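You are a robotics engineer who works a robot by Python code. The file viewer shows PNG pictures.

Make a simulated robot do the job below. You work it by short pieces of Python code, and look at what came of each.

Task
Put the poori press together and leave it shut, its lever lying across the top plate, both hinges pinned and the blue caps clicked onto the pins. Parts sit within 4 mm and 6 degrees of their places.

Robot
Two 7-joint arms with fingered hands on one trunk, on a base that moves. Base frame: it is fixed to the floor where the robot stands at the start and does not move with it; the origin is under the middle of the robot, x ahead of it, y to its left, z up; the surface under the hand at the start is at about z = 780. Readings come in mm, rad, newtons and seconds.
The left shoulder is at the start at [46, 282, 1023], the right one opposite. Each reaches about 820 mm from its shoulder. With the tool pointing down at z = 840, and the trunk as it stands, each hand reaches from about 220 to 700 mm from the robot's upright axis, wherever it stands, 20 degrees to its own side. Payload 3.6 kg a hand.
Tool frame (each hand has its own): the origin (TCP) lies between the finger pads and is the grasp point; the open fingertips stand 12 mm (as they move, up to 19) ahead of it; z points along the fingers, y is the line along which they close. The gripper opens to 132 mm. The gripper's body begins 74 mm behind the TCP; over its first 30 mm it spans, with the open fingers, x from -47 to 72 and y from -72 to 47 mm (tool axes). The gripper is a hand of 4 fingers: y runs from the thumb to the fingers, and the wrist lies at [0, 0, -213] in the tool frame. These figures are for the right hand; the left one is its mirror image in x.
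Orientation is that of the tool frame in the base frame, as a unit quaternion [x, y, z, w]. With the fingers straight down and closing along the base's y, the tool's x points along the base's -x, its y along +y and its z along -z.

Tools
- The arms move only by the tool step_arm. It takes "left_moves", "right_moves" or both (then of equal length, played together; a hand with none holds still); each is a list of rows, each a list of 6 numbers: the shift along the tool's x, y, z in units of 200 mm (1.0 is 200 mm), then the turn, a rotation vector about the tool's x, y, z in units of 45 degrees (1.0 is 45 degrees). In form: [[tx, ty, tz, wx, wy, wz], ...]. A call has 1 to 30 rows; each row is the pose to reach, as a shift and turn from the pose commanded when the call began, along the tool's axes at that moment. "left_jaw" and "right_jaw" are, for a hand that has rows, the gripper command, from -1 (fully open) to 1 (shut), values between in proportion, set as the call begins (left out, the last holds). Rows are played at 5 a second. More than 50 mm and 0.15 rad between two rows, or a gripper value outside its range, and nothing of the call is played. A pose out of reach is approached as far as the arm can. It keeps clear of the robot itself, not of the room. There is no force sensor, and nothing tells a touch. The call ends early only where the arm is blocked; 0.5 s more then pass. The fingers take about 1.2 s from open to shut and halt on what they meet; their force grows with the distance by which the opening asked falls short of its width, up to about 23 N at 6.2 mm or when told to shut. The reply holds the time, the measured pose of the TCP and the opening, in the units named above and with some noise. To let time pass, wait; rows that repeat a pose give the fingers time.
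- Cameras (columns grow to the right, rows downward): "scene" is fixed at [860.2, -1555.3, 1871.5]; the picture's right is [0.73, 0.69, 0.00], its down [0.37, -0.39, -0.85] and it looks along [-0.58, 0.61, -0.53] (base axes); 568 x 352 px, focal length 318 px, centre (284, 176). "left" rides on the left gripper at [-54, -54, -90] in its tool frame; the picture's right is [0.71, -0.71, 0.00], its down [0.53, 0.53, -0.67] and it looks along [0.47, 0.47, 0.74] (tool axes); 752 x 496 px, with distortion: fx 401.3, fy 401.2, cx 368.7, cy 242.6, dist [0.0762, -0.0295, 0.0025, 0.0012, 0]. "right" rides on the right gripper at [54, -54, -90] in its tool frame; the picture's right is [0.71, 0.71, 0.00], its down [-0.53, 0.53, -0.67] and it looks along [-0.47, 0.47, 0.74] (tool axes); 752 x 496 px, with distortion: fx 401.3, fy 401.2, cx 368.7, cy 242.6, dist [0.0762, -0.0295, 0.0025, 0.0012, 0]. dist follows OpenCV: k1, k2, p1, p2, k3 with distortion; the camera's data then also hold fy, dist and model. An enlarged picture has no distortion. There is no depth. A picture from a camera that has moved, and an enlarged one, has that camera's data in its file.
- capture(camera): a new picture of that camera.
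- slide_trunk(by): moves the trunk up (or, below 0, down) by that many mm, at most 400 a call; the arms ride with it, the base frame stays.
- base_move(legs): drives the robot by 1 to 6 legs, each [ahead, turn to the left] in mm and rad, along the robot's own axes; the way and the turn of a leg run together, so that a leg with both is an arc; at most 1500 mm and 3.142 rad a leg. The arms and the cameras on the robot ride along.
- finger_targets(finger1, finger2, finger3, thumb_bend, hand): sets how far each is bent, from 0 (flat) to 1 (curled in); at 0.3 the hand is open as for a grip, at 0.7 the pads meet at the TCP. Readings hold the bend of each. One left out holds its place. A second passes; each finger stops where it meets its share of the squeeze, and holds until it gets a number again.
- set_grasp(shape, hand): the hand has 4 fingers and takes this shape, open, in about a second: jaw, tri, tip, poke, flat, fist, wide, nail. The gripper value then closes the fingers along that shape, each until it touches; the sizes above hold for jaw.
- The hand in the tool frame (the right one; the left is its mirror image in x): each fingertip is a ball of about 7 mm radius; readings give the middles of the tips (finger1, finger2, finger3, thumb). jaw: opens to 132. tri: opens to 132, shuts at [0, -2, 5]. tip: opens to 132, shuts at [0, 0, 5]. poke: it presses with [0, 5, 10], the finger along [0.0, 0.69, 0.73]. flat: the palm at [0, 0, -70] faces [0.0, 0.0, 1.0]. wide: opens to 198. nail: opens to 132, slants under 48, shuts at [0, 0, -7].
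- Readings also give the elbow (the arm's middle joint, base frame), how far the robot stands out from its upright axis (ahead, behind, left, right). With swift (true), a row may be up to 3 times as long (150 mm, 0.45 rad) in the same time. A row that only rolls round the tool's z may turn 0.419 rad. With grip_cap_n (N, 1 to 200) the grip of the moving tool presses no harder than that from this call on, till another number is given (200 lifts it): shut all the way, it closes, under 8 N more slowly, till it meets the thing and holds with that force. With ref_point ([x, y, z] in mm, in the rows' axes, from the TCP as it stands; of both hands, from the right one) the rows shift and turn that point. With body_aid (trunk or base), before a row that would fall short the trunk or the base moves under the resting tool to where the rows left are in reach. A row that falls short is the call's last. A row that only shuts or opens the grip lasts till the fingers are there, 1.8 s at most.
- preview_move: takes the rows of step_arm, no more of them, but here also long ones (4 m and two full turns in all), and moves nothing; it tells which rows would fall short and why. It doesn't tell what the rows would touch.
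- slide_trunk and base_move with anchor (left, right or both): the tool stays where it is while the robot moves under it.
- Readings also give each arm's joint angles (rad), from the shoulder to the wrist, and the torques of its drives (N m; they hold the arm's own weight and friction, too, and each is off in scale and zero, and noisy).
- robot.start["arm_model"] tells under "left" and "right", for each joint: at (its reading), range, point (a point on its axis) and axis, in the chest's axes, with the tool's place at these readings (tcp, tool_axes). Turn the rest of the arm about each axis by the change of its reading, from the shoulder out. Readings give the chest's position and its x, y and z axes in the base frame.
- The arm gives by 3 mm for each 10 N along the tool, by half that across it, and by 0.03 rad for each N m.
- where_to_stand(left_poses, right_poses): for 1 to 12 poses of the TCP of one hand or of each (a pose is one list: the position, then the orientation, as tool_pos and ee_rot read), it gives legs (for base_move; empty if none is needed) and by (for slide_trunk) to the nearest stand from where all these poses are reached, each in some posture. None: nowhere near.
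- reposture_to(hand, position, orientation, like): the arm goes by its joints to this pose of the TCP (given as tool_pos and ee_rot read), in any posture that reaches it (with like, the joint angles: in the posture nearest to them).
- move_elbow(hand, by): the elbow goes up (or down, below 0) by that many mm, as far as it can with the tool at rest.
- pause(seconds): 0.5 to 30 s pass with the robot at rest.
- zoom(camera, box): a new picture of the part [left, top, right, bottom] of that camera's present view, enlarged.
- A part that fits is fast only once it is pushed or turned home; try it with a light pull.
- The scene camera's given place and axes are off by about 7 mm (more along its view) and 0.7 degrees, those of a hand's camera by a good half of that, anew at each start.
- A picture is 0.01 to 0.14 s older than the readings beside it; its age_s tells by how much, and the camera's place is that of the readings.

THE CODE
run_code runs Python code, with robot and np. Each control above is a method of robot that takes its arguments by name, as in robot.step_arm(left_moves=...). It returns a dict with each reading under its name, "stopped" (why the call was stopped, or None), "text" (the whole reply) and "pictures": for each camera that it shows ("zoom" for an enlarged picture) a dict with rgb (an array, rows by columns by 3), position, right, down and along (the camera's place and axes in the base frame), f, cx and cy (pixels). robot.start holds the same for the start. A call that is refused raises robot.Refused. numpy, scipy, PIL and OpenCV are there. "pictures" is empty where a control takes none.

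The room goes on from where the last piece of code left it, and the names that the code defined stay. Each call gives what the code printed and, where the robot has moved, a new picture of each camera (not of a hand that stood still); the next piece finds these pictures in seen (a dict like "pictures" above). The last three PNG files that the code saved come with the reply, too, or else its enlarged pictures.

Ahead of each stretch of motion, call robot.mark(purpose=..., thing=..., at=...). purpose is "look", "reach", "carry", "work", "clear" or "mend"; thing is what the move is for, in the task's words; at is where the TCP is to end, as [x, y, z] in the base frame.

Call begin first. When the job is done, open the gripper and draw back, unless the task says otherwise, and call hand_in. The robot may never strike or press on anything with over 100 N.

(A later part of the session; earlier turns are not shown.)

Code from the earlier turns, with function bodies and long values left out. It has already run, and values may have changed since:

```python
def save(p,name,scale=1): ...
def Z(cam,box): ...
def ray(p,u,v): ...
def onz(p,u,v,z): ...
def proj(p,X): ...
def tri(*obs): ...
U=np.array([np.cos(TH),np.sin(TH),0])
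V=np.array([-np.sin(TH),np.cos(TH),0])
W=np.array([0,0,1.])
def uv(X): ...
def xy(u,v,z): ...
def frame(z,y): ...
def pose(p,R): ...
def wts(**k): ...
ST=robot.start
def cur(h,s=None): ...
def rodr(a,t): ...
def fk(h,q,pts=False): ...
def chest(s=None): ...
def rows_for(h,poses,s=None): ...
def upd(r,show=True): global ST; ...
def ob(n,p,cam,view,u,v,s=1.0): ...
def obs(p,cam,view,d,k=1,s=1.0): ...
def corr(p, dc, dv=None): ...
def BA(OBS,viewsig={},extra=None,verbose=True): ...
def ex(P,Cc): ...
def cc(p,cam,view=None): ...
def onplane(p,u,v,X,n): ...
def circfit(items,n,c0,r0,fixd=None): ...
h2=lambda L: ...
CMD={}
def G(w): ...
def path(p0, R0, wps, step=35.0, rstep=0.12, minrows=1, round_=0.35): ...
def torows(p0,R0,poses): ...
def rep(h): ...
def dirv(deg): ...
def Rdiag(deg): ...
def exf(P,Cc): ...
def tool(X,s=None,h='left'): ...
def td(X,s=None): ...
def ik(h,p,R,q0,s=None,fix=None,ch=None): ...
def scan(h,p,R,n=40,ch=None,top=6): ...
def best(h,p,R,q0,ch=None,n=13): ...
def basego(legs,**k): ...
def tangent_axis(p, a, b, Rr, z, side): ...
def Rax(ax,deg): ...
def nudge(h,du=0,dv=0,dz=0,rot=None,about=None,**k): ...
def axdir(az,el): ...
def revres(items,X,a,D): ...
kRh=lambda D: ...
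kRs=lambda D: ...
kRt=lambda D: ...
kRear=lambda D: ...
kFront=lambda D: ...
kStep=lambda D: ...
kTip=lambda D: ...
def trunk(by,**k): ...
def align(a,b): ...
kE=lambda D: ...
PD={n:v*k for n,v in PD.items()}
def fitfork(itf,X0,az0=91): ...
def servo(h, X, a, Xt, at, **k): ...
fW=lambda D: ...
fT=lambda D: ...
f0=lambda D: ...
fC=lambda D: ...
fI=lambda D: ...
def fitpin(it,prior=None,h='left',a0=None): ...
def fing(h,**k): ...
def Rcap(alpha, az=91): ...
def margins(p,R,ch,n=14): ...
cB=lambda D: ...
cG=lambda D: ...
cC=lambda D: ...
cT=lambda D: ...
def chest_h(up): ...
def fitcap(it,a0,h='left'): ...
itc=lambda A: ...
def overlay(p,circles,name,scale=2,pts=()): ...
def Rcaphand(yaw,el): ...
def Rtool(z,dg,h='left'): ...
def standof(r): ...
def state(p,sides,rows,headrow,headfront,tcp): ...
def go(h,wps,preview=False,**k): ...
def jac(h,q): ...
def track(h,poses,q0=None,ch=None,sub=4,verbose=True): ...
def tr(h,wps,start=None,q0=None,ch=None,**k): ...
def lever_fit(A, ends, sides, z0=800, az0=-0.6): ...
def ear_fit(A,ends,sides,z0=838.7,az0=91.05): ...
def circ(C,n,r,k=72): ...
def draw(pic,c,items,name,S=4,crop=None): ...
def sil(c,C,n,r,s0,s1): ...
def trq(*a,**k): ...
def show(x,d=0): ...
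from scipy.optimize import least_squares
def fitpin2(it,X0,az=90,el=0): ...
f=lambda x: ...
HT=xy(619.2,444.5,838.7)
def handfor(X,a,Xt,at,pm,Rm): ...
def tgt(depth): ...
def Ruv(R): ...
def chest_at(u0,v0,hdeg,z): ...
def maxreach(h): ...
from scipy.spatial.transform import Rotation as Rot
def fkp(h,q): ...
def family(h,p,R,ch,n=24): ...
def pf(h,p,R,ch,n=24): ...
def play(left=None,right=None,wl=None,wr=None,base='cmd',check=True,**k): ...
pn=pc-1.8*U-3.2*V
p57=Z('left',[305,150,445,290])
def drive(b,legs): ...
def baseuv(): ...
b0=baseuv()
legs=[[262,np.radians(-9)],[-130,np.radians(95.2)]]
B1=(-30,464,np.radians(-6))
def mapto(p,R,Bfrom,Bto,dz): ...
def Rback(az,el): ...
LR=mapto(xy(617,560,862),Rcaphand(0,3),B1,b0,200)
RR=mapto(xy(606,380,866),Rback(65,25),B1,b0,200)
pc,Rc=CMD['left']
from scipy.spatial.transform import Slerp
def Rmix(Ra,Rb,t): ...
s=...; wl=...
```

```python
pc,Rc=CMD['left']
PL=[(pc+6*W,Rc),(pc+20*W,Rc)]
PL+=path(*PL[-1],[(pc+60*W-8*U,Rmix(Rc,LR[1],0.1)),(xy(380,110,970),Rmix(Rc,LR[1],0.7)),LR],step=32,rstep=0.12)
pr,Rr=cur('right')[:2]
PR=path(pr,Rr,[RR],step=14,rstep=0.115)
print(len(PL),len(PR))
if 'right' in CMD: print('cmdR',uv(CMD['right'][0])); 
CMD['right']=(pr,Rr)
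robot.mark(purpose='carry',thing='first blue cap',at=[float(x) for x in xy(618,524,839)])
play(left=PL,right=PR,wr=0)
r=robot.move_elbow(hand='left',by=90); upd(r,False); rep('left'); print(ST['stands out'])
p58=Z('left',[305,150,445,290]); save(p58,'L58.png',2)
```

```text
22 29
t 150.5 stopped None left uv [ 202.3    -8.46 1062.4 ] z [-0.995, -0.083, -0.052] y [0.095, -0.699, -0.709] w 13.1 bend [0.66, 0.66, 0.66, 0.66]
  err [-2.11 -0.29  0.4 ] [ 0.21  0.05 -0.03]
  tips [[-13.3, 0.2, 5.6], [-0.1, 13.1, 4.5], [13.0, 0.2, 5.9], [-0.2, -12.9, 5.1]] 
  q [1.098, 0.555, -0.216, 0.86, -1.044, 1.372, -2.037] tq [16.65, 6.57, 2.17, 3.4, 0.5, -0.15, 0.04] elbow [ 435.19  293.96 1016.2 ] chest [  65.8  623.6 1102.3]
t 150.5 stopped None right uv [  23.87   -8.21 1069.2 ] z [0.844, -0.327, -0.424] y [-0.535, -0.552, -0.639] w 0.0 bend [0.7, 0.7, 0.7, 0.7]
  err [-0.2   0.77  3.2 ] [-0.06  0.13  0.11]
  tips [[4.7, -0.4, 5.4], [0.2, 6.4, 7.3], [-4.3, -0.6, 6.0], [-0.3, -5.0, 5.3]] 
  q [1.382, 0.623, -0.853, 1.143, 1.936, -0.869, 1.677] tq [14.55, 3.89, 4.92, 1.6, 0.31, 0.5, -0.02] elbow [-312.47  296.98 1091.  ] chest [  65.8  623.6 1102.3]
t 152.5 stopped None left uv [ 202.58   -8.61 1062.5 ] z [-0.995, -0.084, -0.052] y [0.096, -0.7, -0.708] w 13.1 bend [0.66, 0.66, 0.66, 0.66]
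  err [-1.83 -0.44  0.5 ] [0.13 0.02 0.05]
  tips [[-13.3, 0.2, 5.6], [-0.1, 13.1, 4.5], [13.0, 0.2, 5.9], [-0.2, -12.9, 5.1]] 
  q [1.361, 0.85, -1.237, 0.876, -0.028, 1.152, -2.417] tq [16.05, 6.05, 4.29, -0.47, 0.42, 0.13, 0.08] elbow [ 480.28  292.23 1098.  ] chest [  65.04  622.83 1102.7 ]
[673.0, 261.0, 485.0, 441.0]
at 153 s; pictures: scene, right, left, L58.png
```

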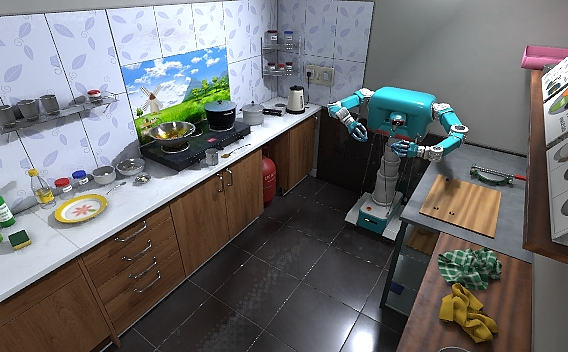

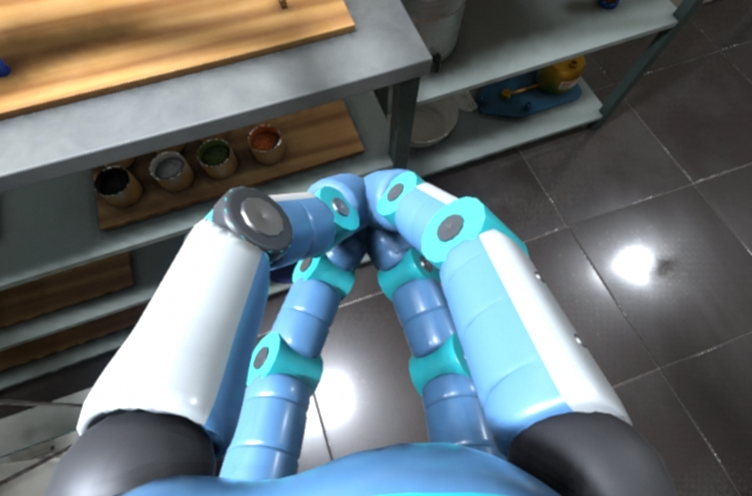

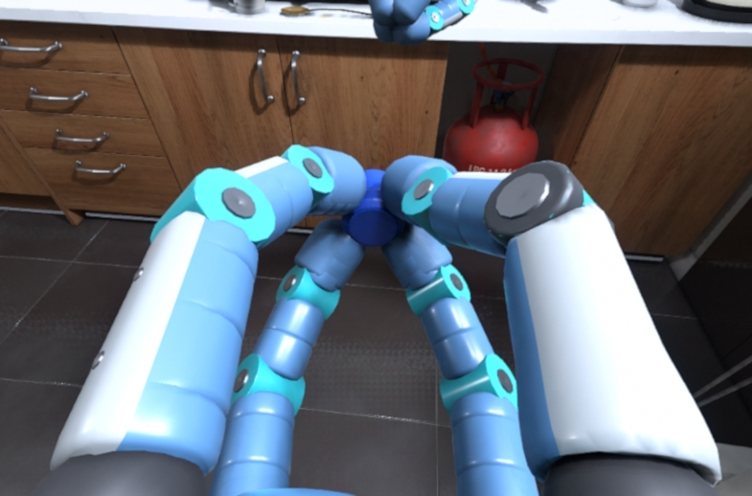

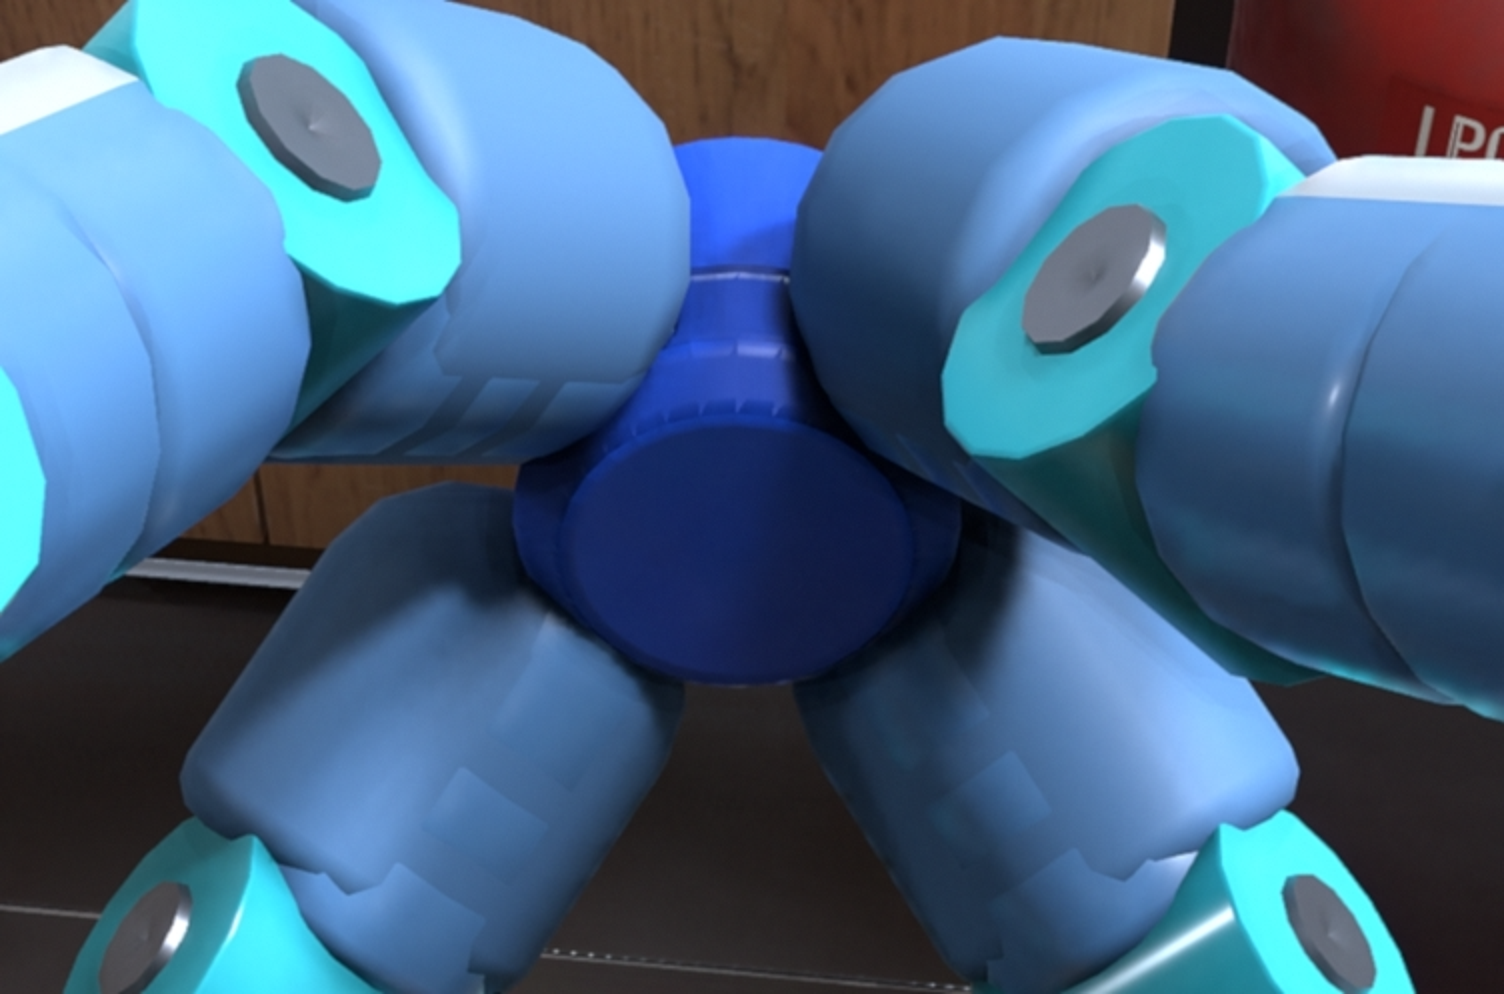

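```python
b0=baseuv()
legs=[[270,float(np.radians(-9))],[-130,float(np.radians(95.2))]]
print(drive(b0,legs))
robot.mark(purpose='carry',thing='first blue cap',at=[float(x) for x in xy(618,524,839)])
basego(legs)
print(baseuv(),np.degrees(baseuv()[2])); rep('left'); rep('right'); print(ST['stands out'])
```

```text
((-34, 456, np.float64(-6.0)), array([345., 886.]))
base [-105.7, 368.8, 0.097] [-33.39 382.19   0.  ] -5.442309387231014 None
(np.float64(-33.387635795548356), np.float64(382.19261606679925), np.float64(-0.09498621771937624)) -5.442309387231014
t 159.2 stopped None left uv [ 617.03  485.28 1060.8 ] z [0.031, -0.998, -0.054] y [0.701, 0.06, -0.711] w 13.1 bend [0.66, 0.66, 0.67, 0.66]
  err [ 4.39  0.8  -1.2 ] [0.1  0.4  0.19]
  tips [[-13.2, -0.4, 4.3], [-0.1, 13.1, 4.5], [13.2, 0.4, 4.2], [-0.9, -11.5, 5.2]] 
  q [1.356, 0.853, -1.23, 0.871, -0.033, 1.161, -2.416] tq [18.37, 2.16, 4.4, 1.24, 0.59, 0.03, 0.07] elbow [ 328.27  774.8  1098.7 ] chest [ -21.03  381.32 1102.3 ]
t 159.2 stopped None right uv [ 606.76  307.68 1066.7 ] z [0.372, 0.825, -0.426] y [0.521, -0.565, -0.64] w 0.0 bend [0.7, 0.7, 0.7, 0.7]
  err [3.36 3.29 0.7 ] [-0.18  0.06  0.19]
  tips [[4.7, -0.4, 5.4], [0.2, 6.4, 7.3], [-4.3, -0.6, 6.0], [-0.3, -5.0, 5.3]] 
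  q [1.388, 0.614, -0.855, 1.14, 1.929, -0.867, 1.684] tq [13.42, 7.86, 4.99, 1.68, 0.16, 0.3, -0.04] elbow [ 280.51  -11.74 1093.2 ] chest [ -21.03  381.32 1102.3 ]
[676.0, 261.0, 487.0, 437.0]
at 159 s; pictures: scene, right, left
```

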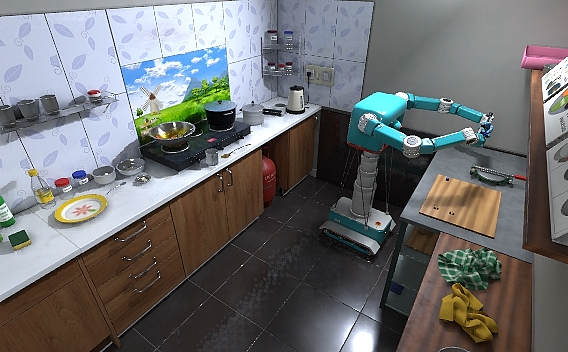

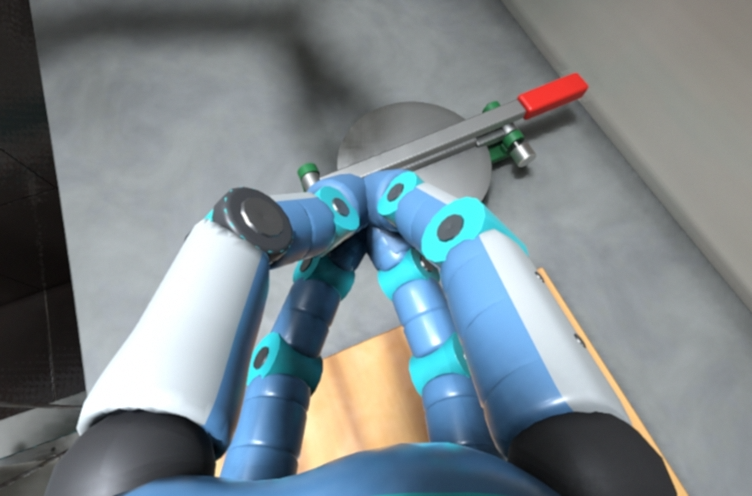

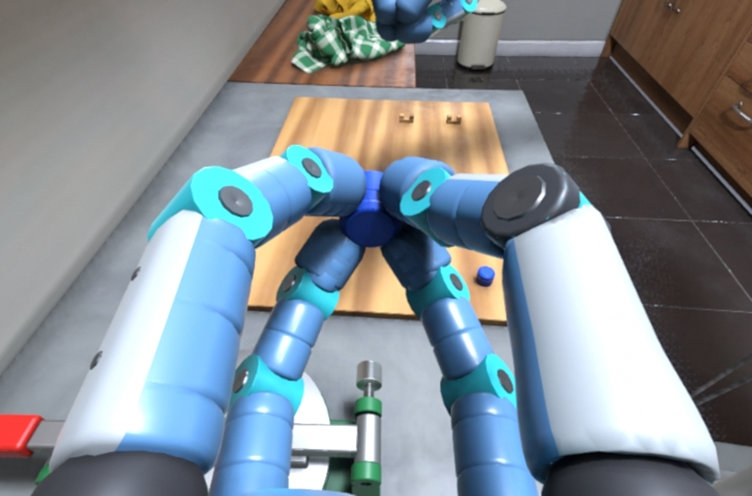

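```python
pl,Rl=cur('left')[:2]; pr,Rr=cur('right')[:2]
CMD['left']=(pl,Rl); CMD['right']=(pr,Rr)
PL=path(pl,Rl,[(xy(617.5,560,1066),Rcaphand(0,3))],step=25)
PR=path(pr,Rr,[(xy(608,378,1068),Rback(65,25))],step=25)
play(left=PL,right=PR)
trunk(-200)
rep('left');rep('right');print(ST['stands out'],ST['trunk travel left (down, up)'],baseuv())
print(chest_at(*baseuv()[:2],np.degrees(baseuv()[2]),chest()[0][2]),chest())
ps=Z('scene',[460,150,525,195]); save(ps,'S60.png',2)
```

```text
t 160.7 stopped None left uv [ 616.33  557.13 1067.9 ] z [0.017, -0.999, -0.052] y [0.708, 0.048, -0.705] w 12.6 bend [0.66, 0.66, 0.66, 0.66]
  err [-1.17 -2.87  1.9 ] [-0.04 -0.12 -0.1 ]
  tips [[-13.2, -0.4, 4.3], [-0.1, 13.7, 4.8], [13.2, 0.4, 4.2], [-0.9, -11.5, 5.2]] 
  q [1.333, 0.906, -1.197, 0.731, -0.049, 1.37, -2.414] tq [15.72, 7.36, 3.68, -0.42, 0.53, 0.03, 0.02] elbow [ 318.57  791.97 1100.8 ] chest [ -21.97  381.71 1103.3 ]
t 160.7 stopped None right uv [ 605.85  376.92 1069.  ] z [0.385, 0.821, -0.422] y [0.513, -0.57, -0.642] w 0.0 bend [0.7, 0.7, 0.7, 0.7]
  err [-2.15 -1.08  1.  ] [ 0.08  0.04 -0.15]
  tips [[4.7, -0.4, 5.4], [0.2, 6.4, 7.3], [-4.3, -0.6, 6.0], [-0.3, -5.0, 5.3]] 
  q [1.456, 0.482, -0.911, 1.087, 1.836, -0.782, 1.799] tq [13.9, 3.37, 4.84, 1.36, 0.26, 0.51, -0.11] elbow [ 297.29   34.71 1098.8 ] chest [ -21.97  381.71 1103.3 ]
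chest [  9.92 378.05 911.7 ] [0.9747, 0.0944, -0.2028] the arm was blocked; the commanded pose is now the measured one
t 163.9 stopped the arm was blocked; the commanded pose is now the measured one left uv [615.56 557.9  869.3 ] z [0.015, -0.999, -0.051] y [0.707, 0.046, -0.706] w 12.5 bend [0.66, 0.66, 0.66, 0.66]
  err [0. 0. 0.] [0. 0. 0.]
  tips [[-13.2, -0.4, 4.3], [-0.2, 12.7, 4.8], [13.2, 0.4, 4.2], [-0.9, -11.5, 5.2]] 
  q [1.169, 0.953, -0.565, 1.031, -0.531, 1.302, -2.162] tq [14.75, 8.78, 3.81, 1.43, 0.57, -0.08, 0.0] elbow [330.34 820.54 841.6 ] chest [  9.92 378.05 911.7 ]
t 163.9 stopped the arm was blocked; the commanded pose is now the measured one right uv [606.54 375.77 872.2 ] z [0.387, 0.82, -0.422] y [0.513, -0.572, -0.64] w 0.0 bend [0.7, 0.7, 0.7, 0.7]
  err [0. 0. 0.] [0. 0. 0.]
  tips [[4.7, -0.4, 5.4], [0.2, 6.4, 7.3], [-4.3, -0.6, 6.0], [-0.3, -5.0, 5.3]] 
  q [1.393, 0.412, -0.518, 1.307, 1.381, -1.021, 1.981] tq [12.81, 3.15, 3.84, 3.31, 0.21, 0.69, -0.05] elbow [323.3   40.15 834.9 ] chest [  9.92 378.05 911.7 ]
[668.0, 251.0, 546.0, 382.0] [-187.0, 489.0] (np.float64(-29.728259655284873), np.float64(380.0551020284663), np.float64(-0.09898621771937624))
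(array([-68.76, 370.47, 911.7 ]), array([[ 0.98, -0.09,  0.16],
       [ 0.09,  1.  ,  0.02],
       [-0.17,  0.  ,  0.99]])) (array([-62.4, 373. , 911.7]), array([[ 0.97, -0.1 ,  0.2 ],
       [ 0.09,  1.  ,  0.02],
       [-0.2 ,  0.  ,  0.98]]))
at 164 s; pictures: scene, right, left, S60.png
```

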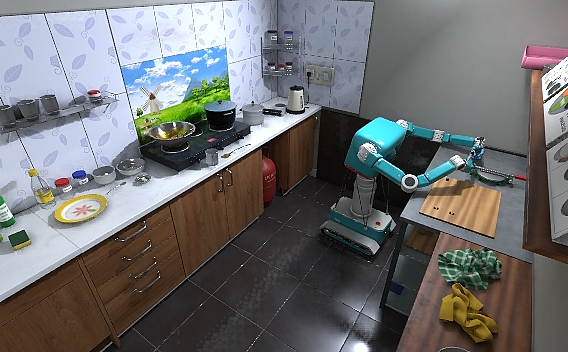

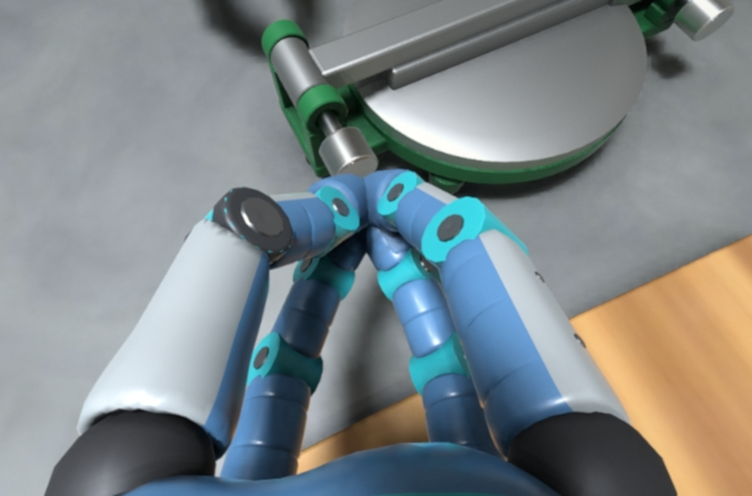

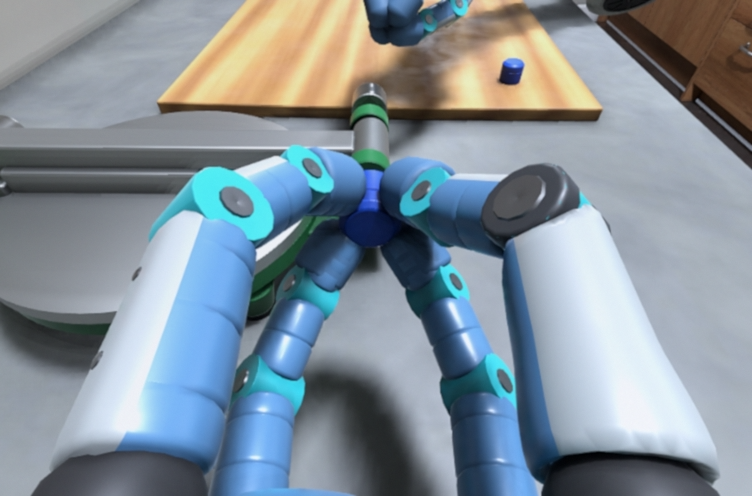

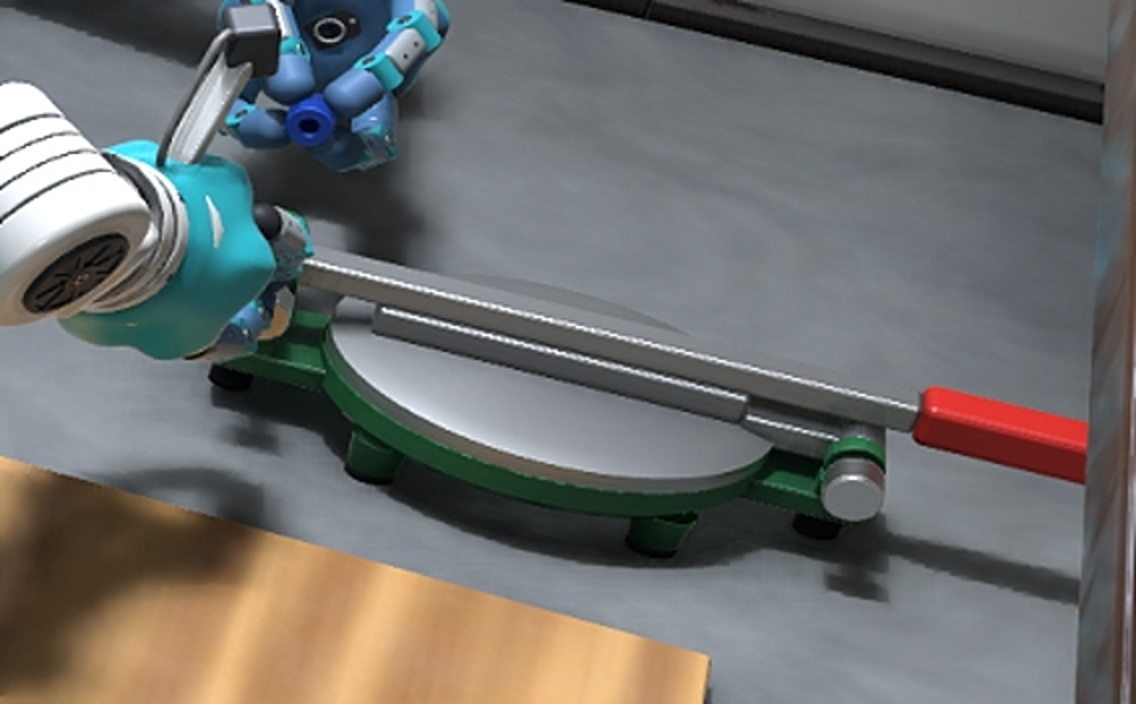

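```python
print(ST['text'][:1500])
ps=Z('scene',[380,140,480,205]); save(ps,'S61.png',2)
ps2=Z('scene',[405,115,500,175]); save(ps2,'S61b.png',2)
c0=chest()
for h in('left','right'):
    pts=fkp(h,np.array(ST[h+'_joint angles']))[2]
    print(h,[uv(c0[0]+c0[1]@x).round().tolist() for x in pts])
```

```text
time: 163.9
left_tool_pos: [497.8, 665.1, 869.3]
left_ee_rot: [0.207, 0.695, -0.606, 0.328]
left_grip_width: 12.5
left_shape: jaw
left_bend: [0.66, 0.66, 0.66, 0.66]
left_fingertips: [[-13.2, -0.4, 4.3], [-0.2, 12.7, 4.8], [13.2, 0.4, 4.2], [-0.9, -11.5, 5.2]]
left_joint angles: [1.169, 0.953, -0.565, 1.031, -0.531, 1.302, -2.162]
left_joint torques: [14.75, 8.78, 3.81, 1.43, 0.57, -0.08, 0.0]
left_elbow: [167.7, 868.5, 841.6]
right_tool_pos: [523.7, 484.6, 872.2]
right_ee_rot: [0.813, 0.224, 0.266, -0.467]
right_grip_width: 0.0
right_shape: jaw
right_bend: [0.7, 0.7, 0.7, 0.7]
right_fingertips: [[4.7, -0.4, 5.4], [0.2, 6.4, 7.3], [-4.3, -0.6, 6.0], [-0.3, -5.0, 5.3]]
right_joint angles: [1.393, 0.412, -0.518, 1.307, 1.381, -1.021, 1.981]
right_joint torques: [12.81, 3.15, 3.84, 3.31, 0.21, 0.69, -0.05]
right_elbow: [309.7, 101.1, 834.9]
trunk travel left (down, up): [-187.0, 489.0]
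robot x, y, heading: [-101.7, 367.4, 0.093]
stands out: [668.0, 251.0, 546.0, 382.0]
chest position: [-62.4, 373.0, 911.7]
chest axes: [[0.9747, 0.0944, -0.2028], [-0.0964, 0.9953, 0.0], [0.2018, 0.0195, 0.9792]]
stopped: the arm was blocked; the commanded pose is now the measured one
left [[49.0, 590.0, 909.0], [76.0, 652.0, 917.0], [146.0, 708.0, 892.0], [330.0, 821.0, 845.0], [426.0, 822.0, 849.0], [613.0, 771.0, 883.0], [613.0, 716.0, 880.0]]
right [[8.0, 163.0, 909.0], [25.0, 98.0, 921.0], [110.0, 74.0, 890.0], [321.0, 41.0, 836.0], [401.0, 83.0, 868.0], [524.0, 200.0, 965.0], [546.0, 245.0, 942.0]]
at 164 s; pictures: S61.png, S61b.png
```

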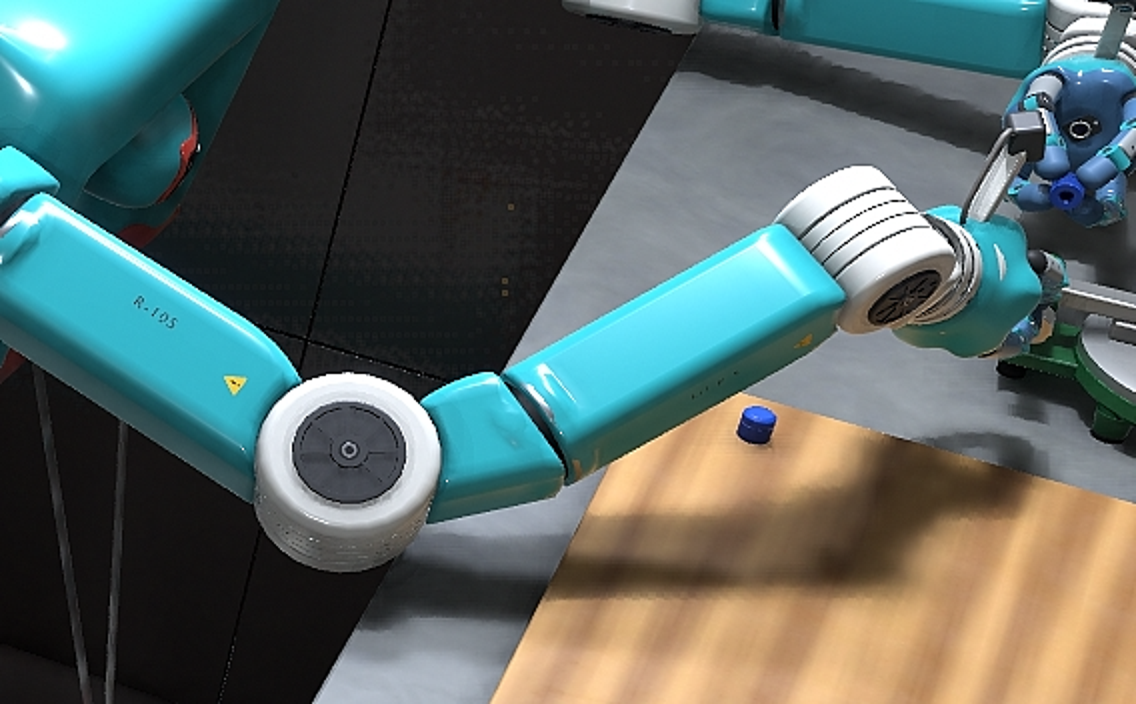

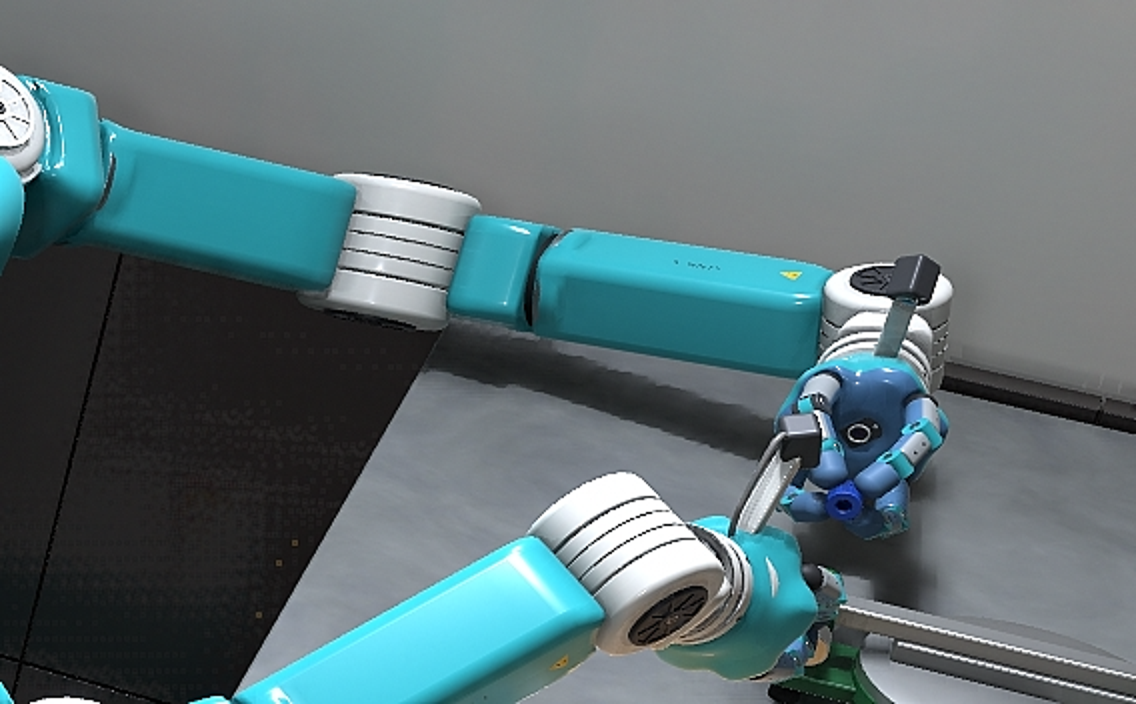

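```python
robot.mark(purpose='mend',thing='elbows clear of the table',at=[float(x) for x in cur('left')[0]])
r=robot.move_elbow(hand='left',by=85); upd(r,False); print(r['stopped'])
r=robot.move_elbow(hand='right',by=90); upd(r,False); print(r['stopped'])
CMD['left']=cur('left')[:2]; CMD['right']=cur('right')[:2]
rep('left');rep('right');print(ST['stands out'],baseuv())
pR=Z('right',[240,10,420,190]); save(pR,'R62.png',2)
pL=Z('left',[320,70,420,250]); save(pL,'L62.png',2)
```

```text
None
None
t 167.0 stopped None left uv [616.62 558.1  868.8 ] z [0.017, -0.998, -0.053] y [0.706, 0.05, -0.707] w 12.2 bend [0.66, 0.66, 0.66, 0.66]
  err [0. 0. 0.] [0. 0. 0.]
  tips [[-12.8, -0.1, 5.8], [-0.2, 12.7, 4.8], [13.6, 0.2, 5.7], [-0.9, -11.5, 5.2]] 
  q [1.489, 1.134, -1.354, 1.047, 0.124, 1.23, -2.505] tq [14.39, 6.68, 4.48, -1.12, 0.52, 0.17, 0.06] elbow [331.65 832.   923.8 ] chest [  9.8  377.97 908.8 ]
t 167.0 stopped None right uv [607.72 376.05 870.6 ] z [0.386, 0.819, -0.424] y [0.51, -0.573, -0.642] w 0.0 bend [0.7, 0.7, 0.7, 0.7]
  err [0. 0. 0.] [0. 0. 0.]
  tips [[4.7, -0.4, 5.4], [0.2, 6.4, 7.3], [-4.3, -0.6, 6.0], [-0.3, -5.0, 5.3]] 
  q [1.635, 0.658, -1.063, 1.319, 1.854, -0.646, 1.962] tq [13.2, 3.39, 6.2, 0.68, 0.08, 0.54, -0.06] elbow [323.64  -1.58 917.7 ] chest [  9.8  377.97 908.8 ]
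[668.0, 250.0, 551.0, 420.0] (np.float64(-29.611016037402432), np.float64(380.13418384727345), np.float64(-0.09898621771937624))
at 167 s; pictures: scene, R62.png, L62.png
```

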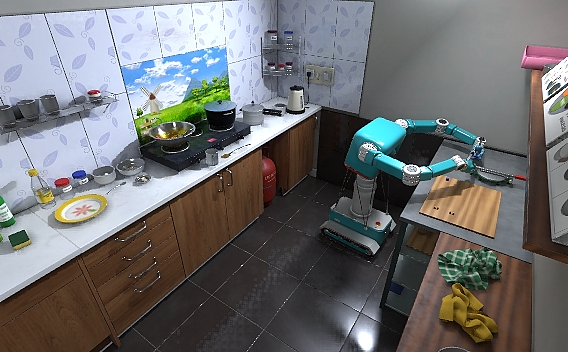

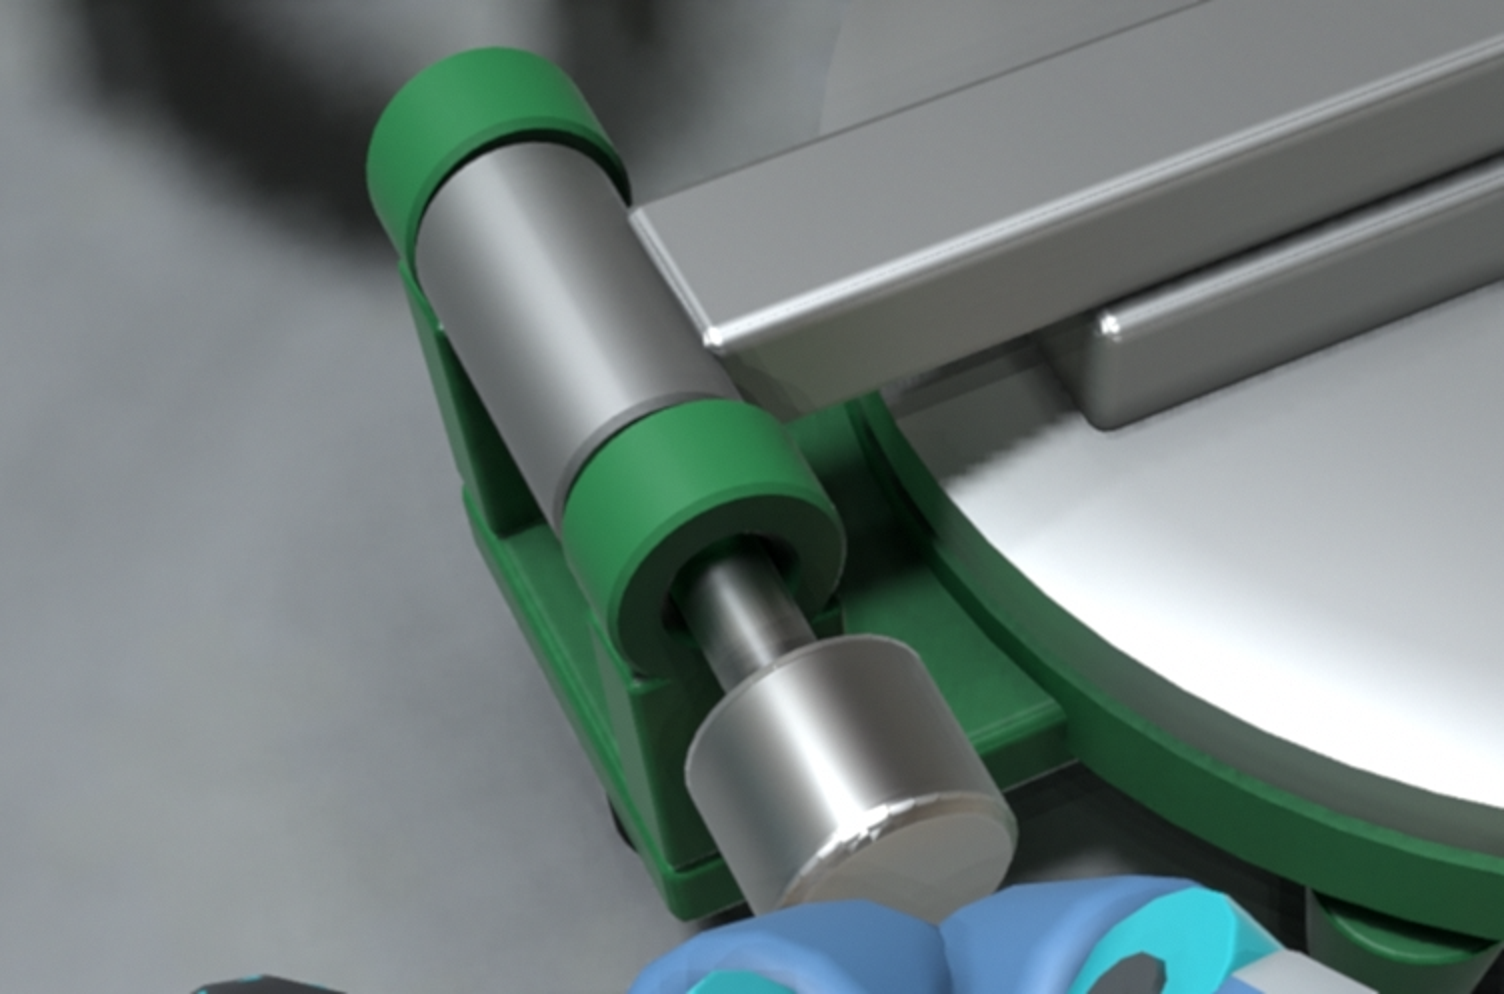

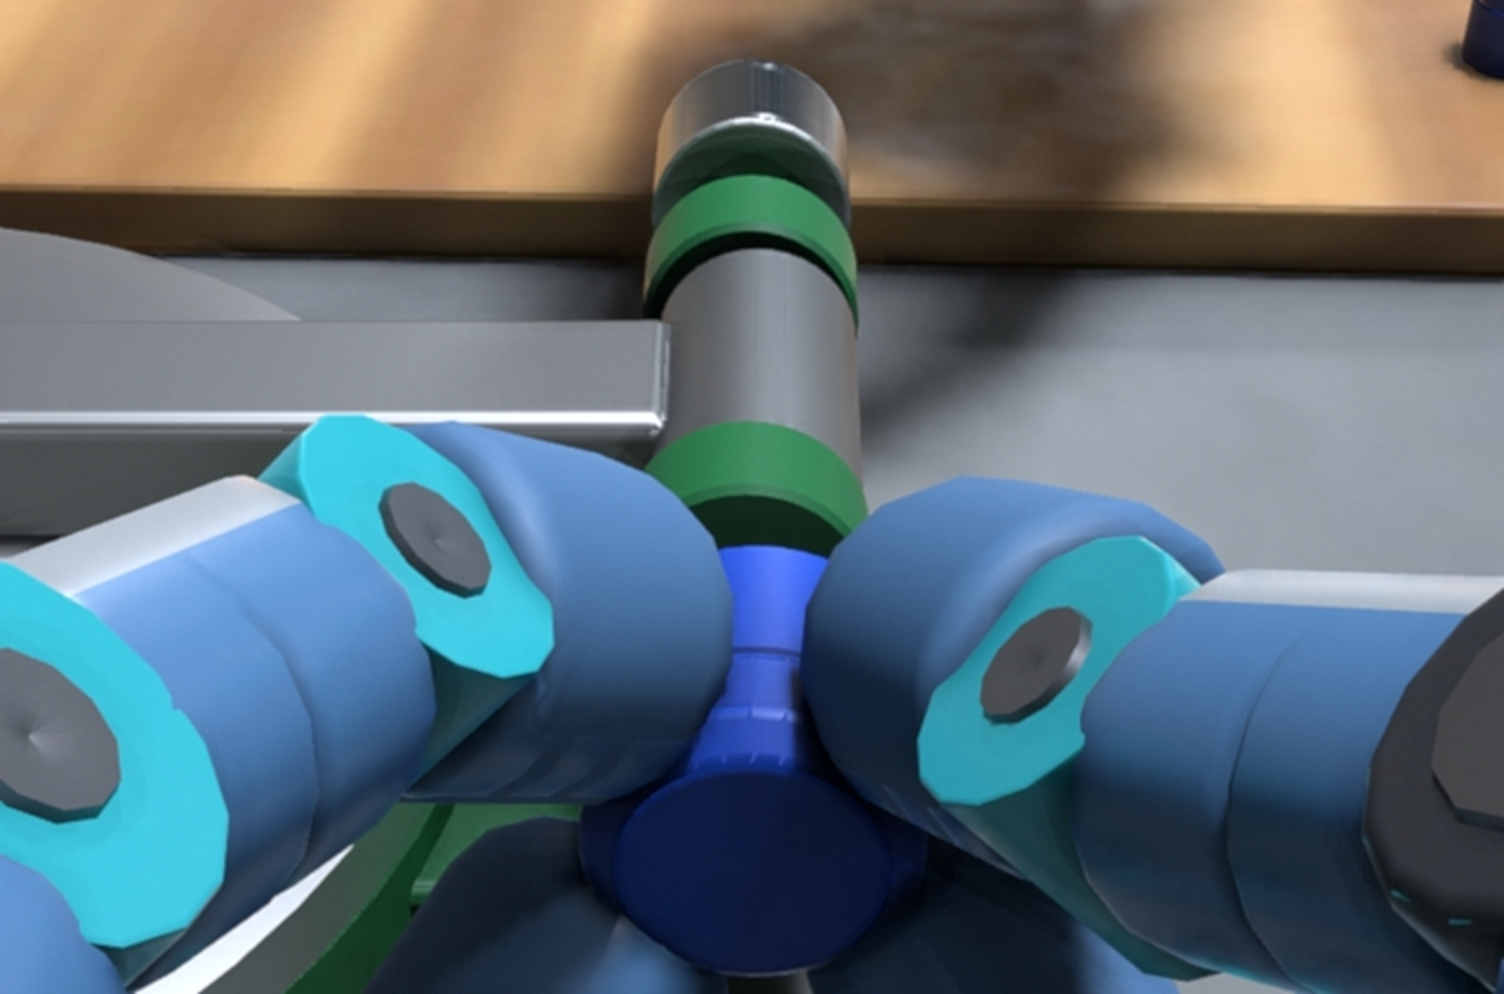

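```python
c=cc(pR,'right')
itf=[(c,'side',kE,[(572,565),(600,615),(812,468),(378,212),(590,108)]),
     (c,'rim',f0,[(770,484),(607,630),(846,548)]),(c,'rim',fT,[(705,399),(563,525)]),(c,'rim',fI,[(540,116)]),(c,'rim',fW,[(497,46),(366,175)])]
HRr,har=fitfork(itf,HT)
it=[(c,'side',kRh,[(700,810),(750,905),(930,672),(1005,798)]),(c,'rim',kFront,[(850,634),(686,775)]),(c,'rim',kRear,[(925,808),(1010,850),(830,880)])]
s=least_squares(lambda x: revres(it,x,har,PD),HRr-30*har); XhR=s.x; print('head rear',uv(XhR),np.abs(s.fun).max(),'gap',(HRr-XhR)@har-16.24)
c=cc(pL,'left')
itf=[(c,'side',kE,[(643,305),(858,305)]),(c,'rim',f0,[(752,175)]),(c,'rim',fT,[(752,226)]),(c,'rim',fI,[(755,421),(650,463),(866,515)]),(c,'rim',fW,[(755,484)])]
HRl,hal=fitfork(itf,HT)
it=[(c,'rim',cB,[(765,546)]),(c,'rim',cG,[(765,653)]),(c,'rim',cC,[(762,708),(580,835),(927,850),(758,977)]),(c,'rim',cT,[(616,865),(891,868),(755,772),(758,972)])]
pm,Rm=cur('left')[:2]
Xc,ac=fitcap(it,-Rm[:,2])
```

```text
hole [619.32 444.06 844.  ] 91.11082497963743 0.3
head rear [619.81 414.47 842.69] 0.6595052139242479 gap 13.354628569095155
hole [619.44 444.03 840.31] 90.76163571329828 0.28
mouth [617.09 541.99 867.54] axis [-0.037, 0.999, 0.038] in hand [ 0.4  -0.2  16.16] [0.88 1.14] res 0.37
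at 167 s; pictures: none, as the robot has not moved
```

```python
HN=xy(619.45,444.3,839.3); ha=dirv(90.95)
TIPN=HN+63.3*ha
pl,Rl=CMD['left']; pr,Rr=CMD['right']
at=axdir(91.0,1.3)
pT,RT=handfor(Xc,ac,TIPN+7*ha+0.3*W,at,pm,Rm); print(uv(pT),Ruv(RT)[:,2])
PL=path(pl,Rl,[(pT+14*ha+3*W,RT),(pT,RT)],step=5)
off=xy(-0.7,14.2,0.8)-xy(0,0,0)
pR1=HN-29.6*ha-off-5*ha; pR2=HN-16.24*ha-off+0.8*ha
PR=path(pr,Rr,[(pR1-4*ha+3*W,Rr),(pR1,Rr)],step=9)+path(pR1,Rr,[(pR2,Rr)],step=3)
print(len(PL),len(PR),uv(pR1),uv(pR2))
robot.mark(purpose='work',thing='second hinge pin and first blue cap',at=[float(x) for x in pT])
play(left=PL,right=PR)
pR=Z('right',[260,40,440,240]); save(pR,'R63.png',2)
pL=Z('left',[320,40,420,250]); save(pL,'L63.png',2)
ps=Z('scene',[460,150,495,185]); save(ps,'S63.png',2)
```

```text
[618.13 530.72 840.61] [-0.   -1.   -0.04]
11 14 [620.72 395.5  838.5 ] [620.41 414.66 838.5 ]
t 170.3 stopped None left uv [617.12 530.29 838.4 ] z [-0.002, -0.999, -0.039] y [0.7, 0.026, -0.713] w 12.4 bend [0.66, 0.66, 0.66, 0.66]
  err [-1.   -0.43 -2.21] [0.04 0.49 0.05]
  tips [[-13.3, -0.6, 5.3], [-0.2, 12.7, 4.8], [13.2, 0.0, 5.1], [-0.9, -11.5, 5.2]] 
  q [1.466, 1.054, -1.377, 1.016, 0.147, 1.213, -2.56] tq [15.18, 7.42, 4.39, -0.93, 0.51, 0.22, 0.05] elbow [343.25 815.69 907.6 ] chest [  9.59 377.91 909.3 ]
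t 170.3 stopped None right uv [620.7  413.46 839.6 ] z [0.389, 0.818, -0.424] y [0.509, -0.575, -0.641] w 0.0 bend [0.7, 0.7, 0.7, 0.7]
  err [ 0.29 -1.2   1.1 ] [-0.05 -0.06 -0.18]
  tips [[4.7, -0.4, 5.4], [0.2, 6.4, 7.3], [-4.3, -0.6, 6.0], [-0.3, -5.0, 5.3]] 
  q [1.62, 0.518, -1.073, 1.185, 1.822, -0.613, 1.913] tq [15.03, 2.73, 5.19, 1.67, 0.16, 0.64, 0.07] elbow [327.51  38.21 900.4 ] chest [  9.59 377.91 909.3 ]
at 170 s; pictures: scene, right, left, R63.png, L63.png, S63.png
```

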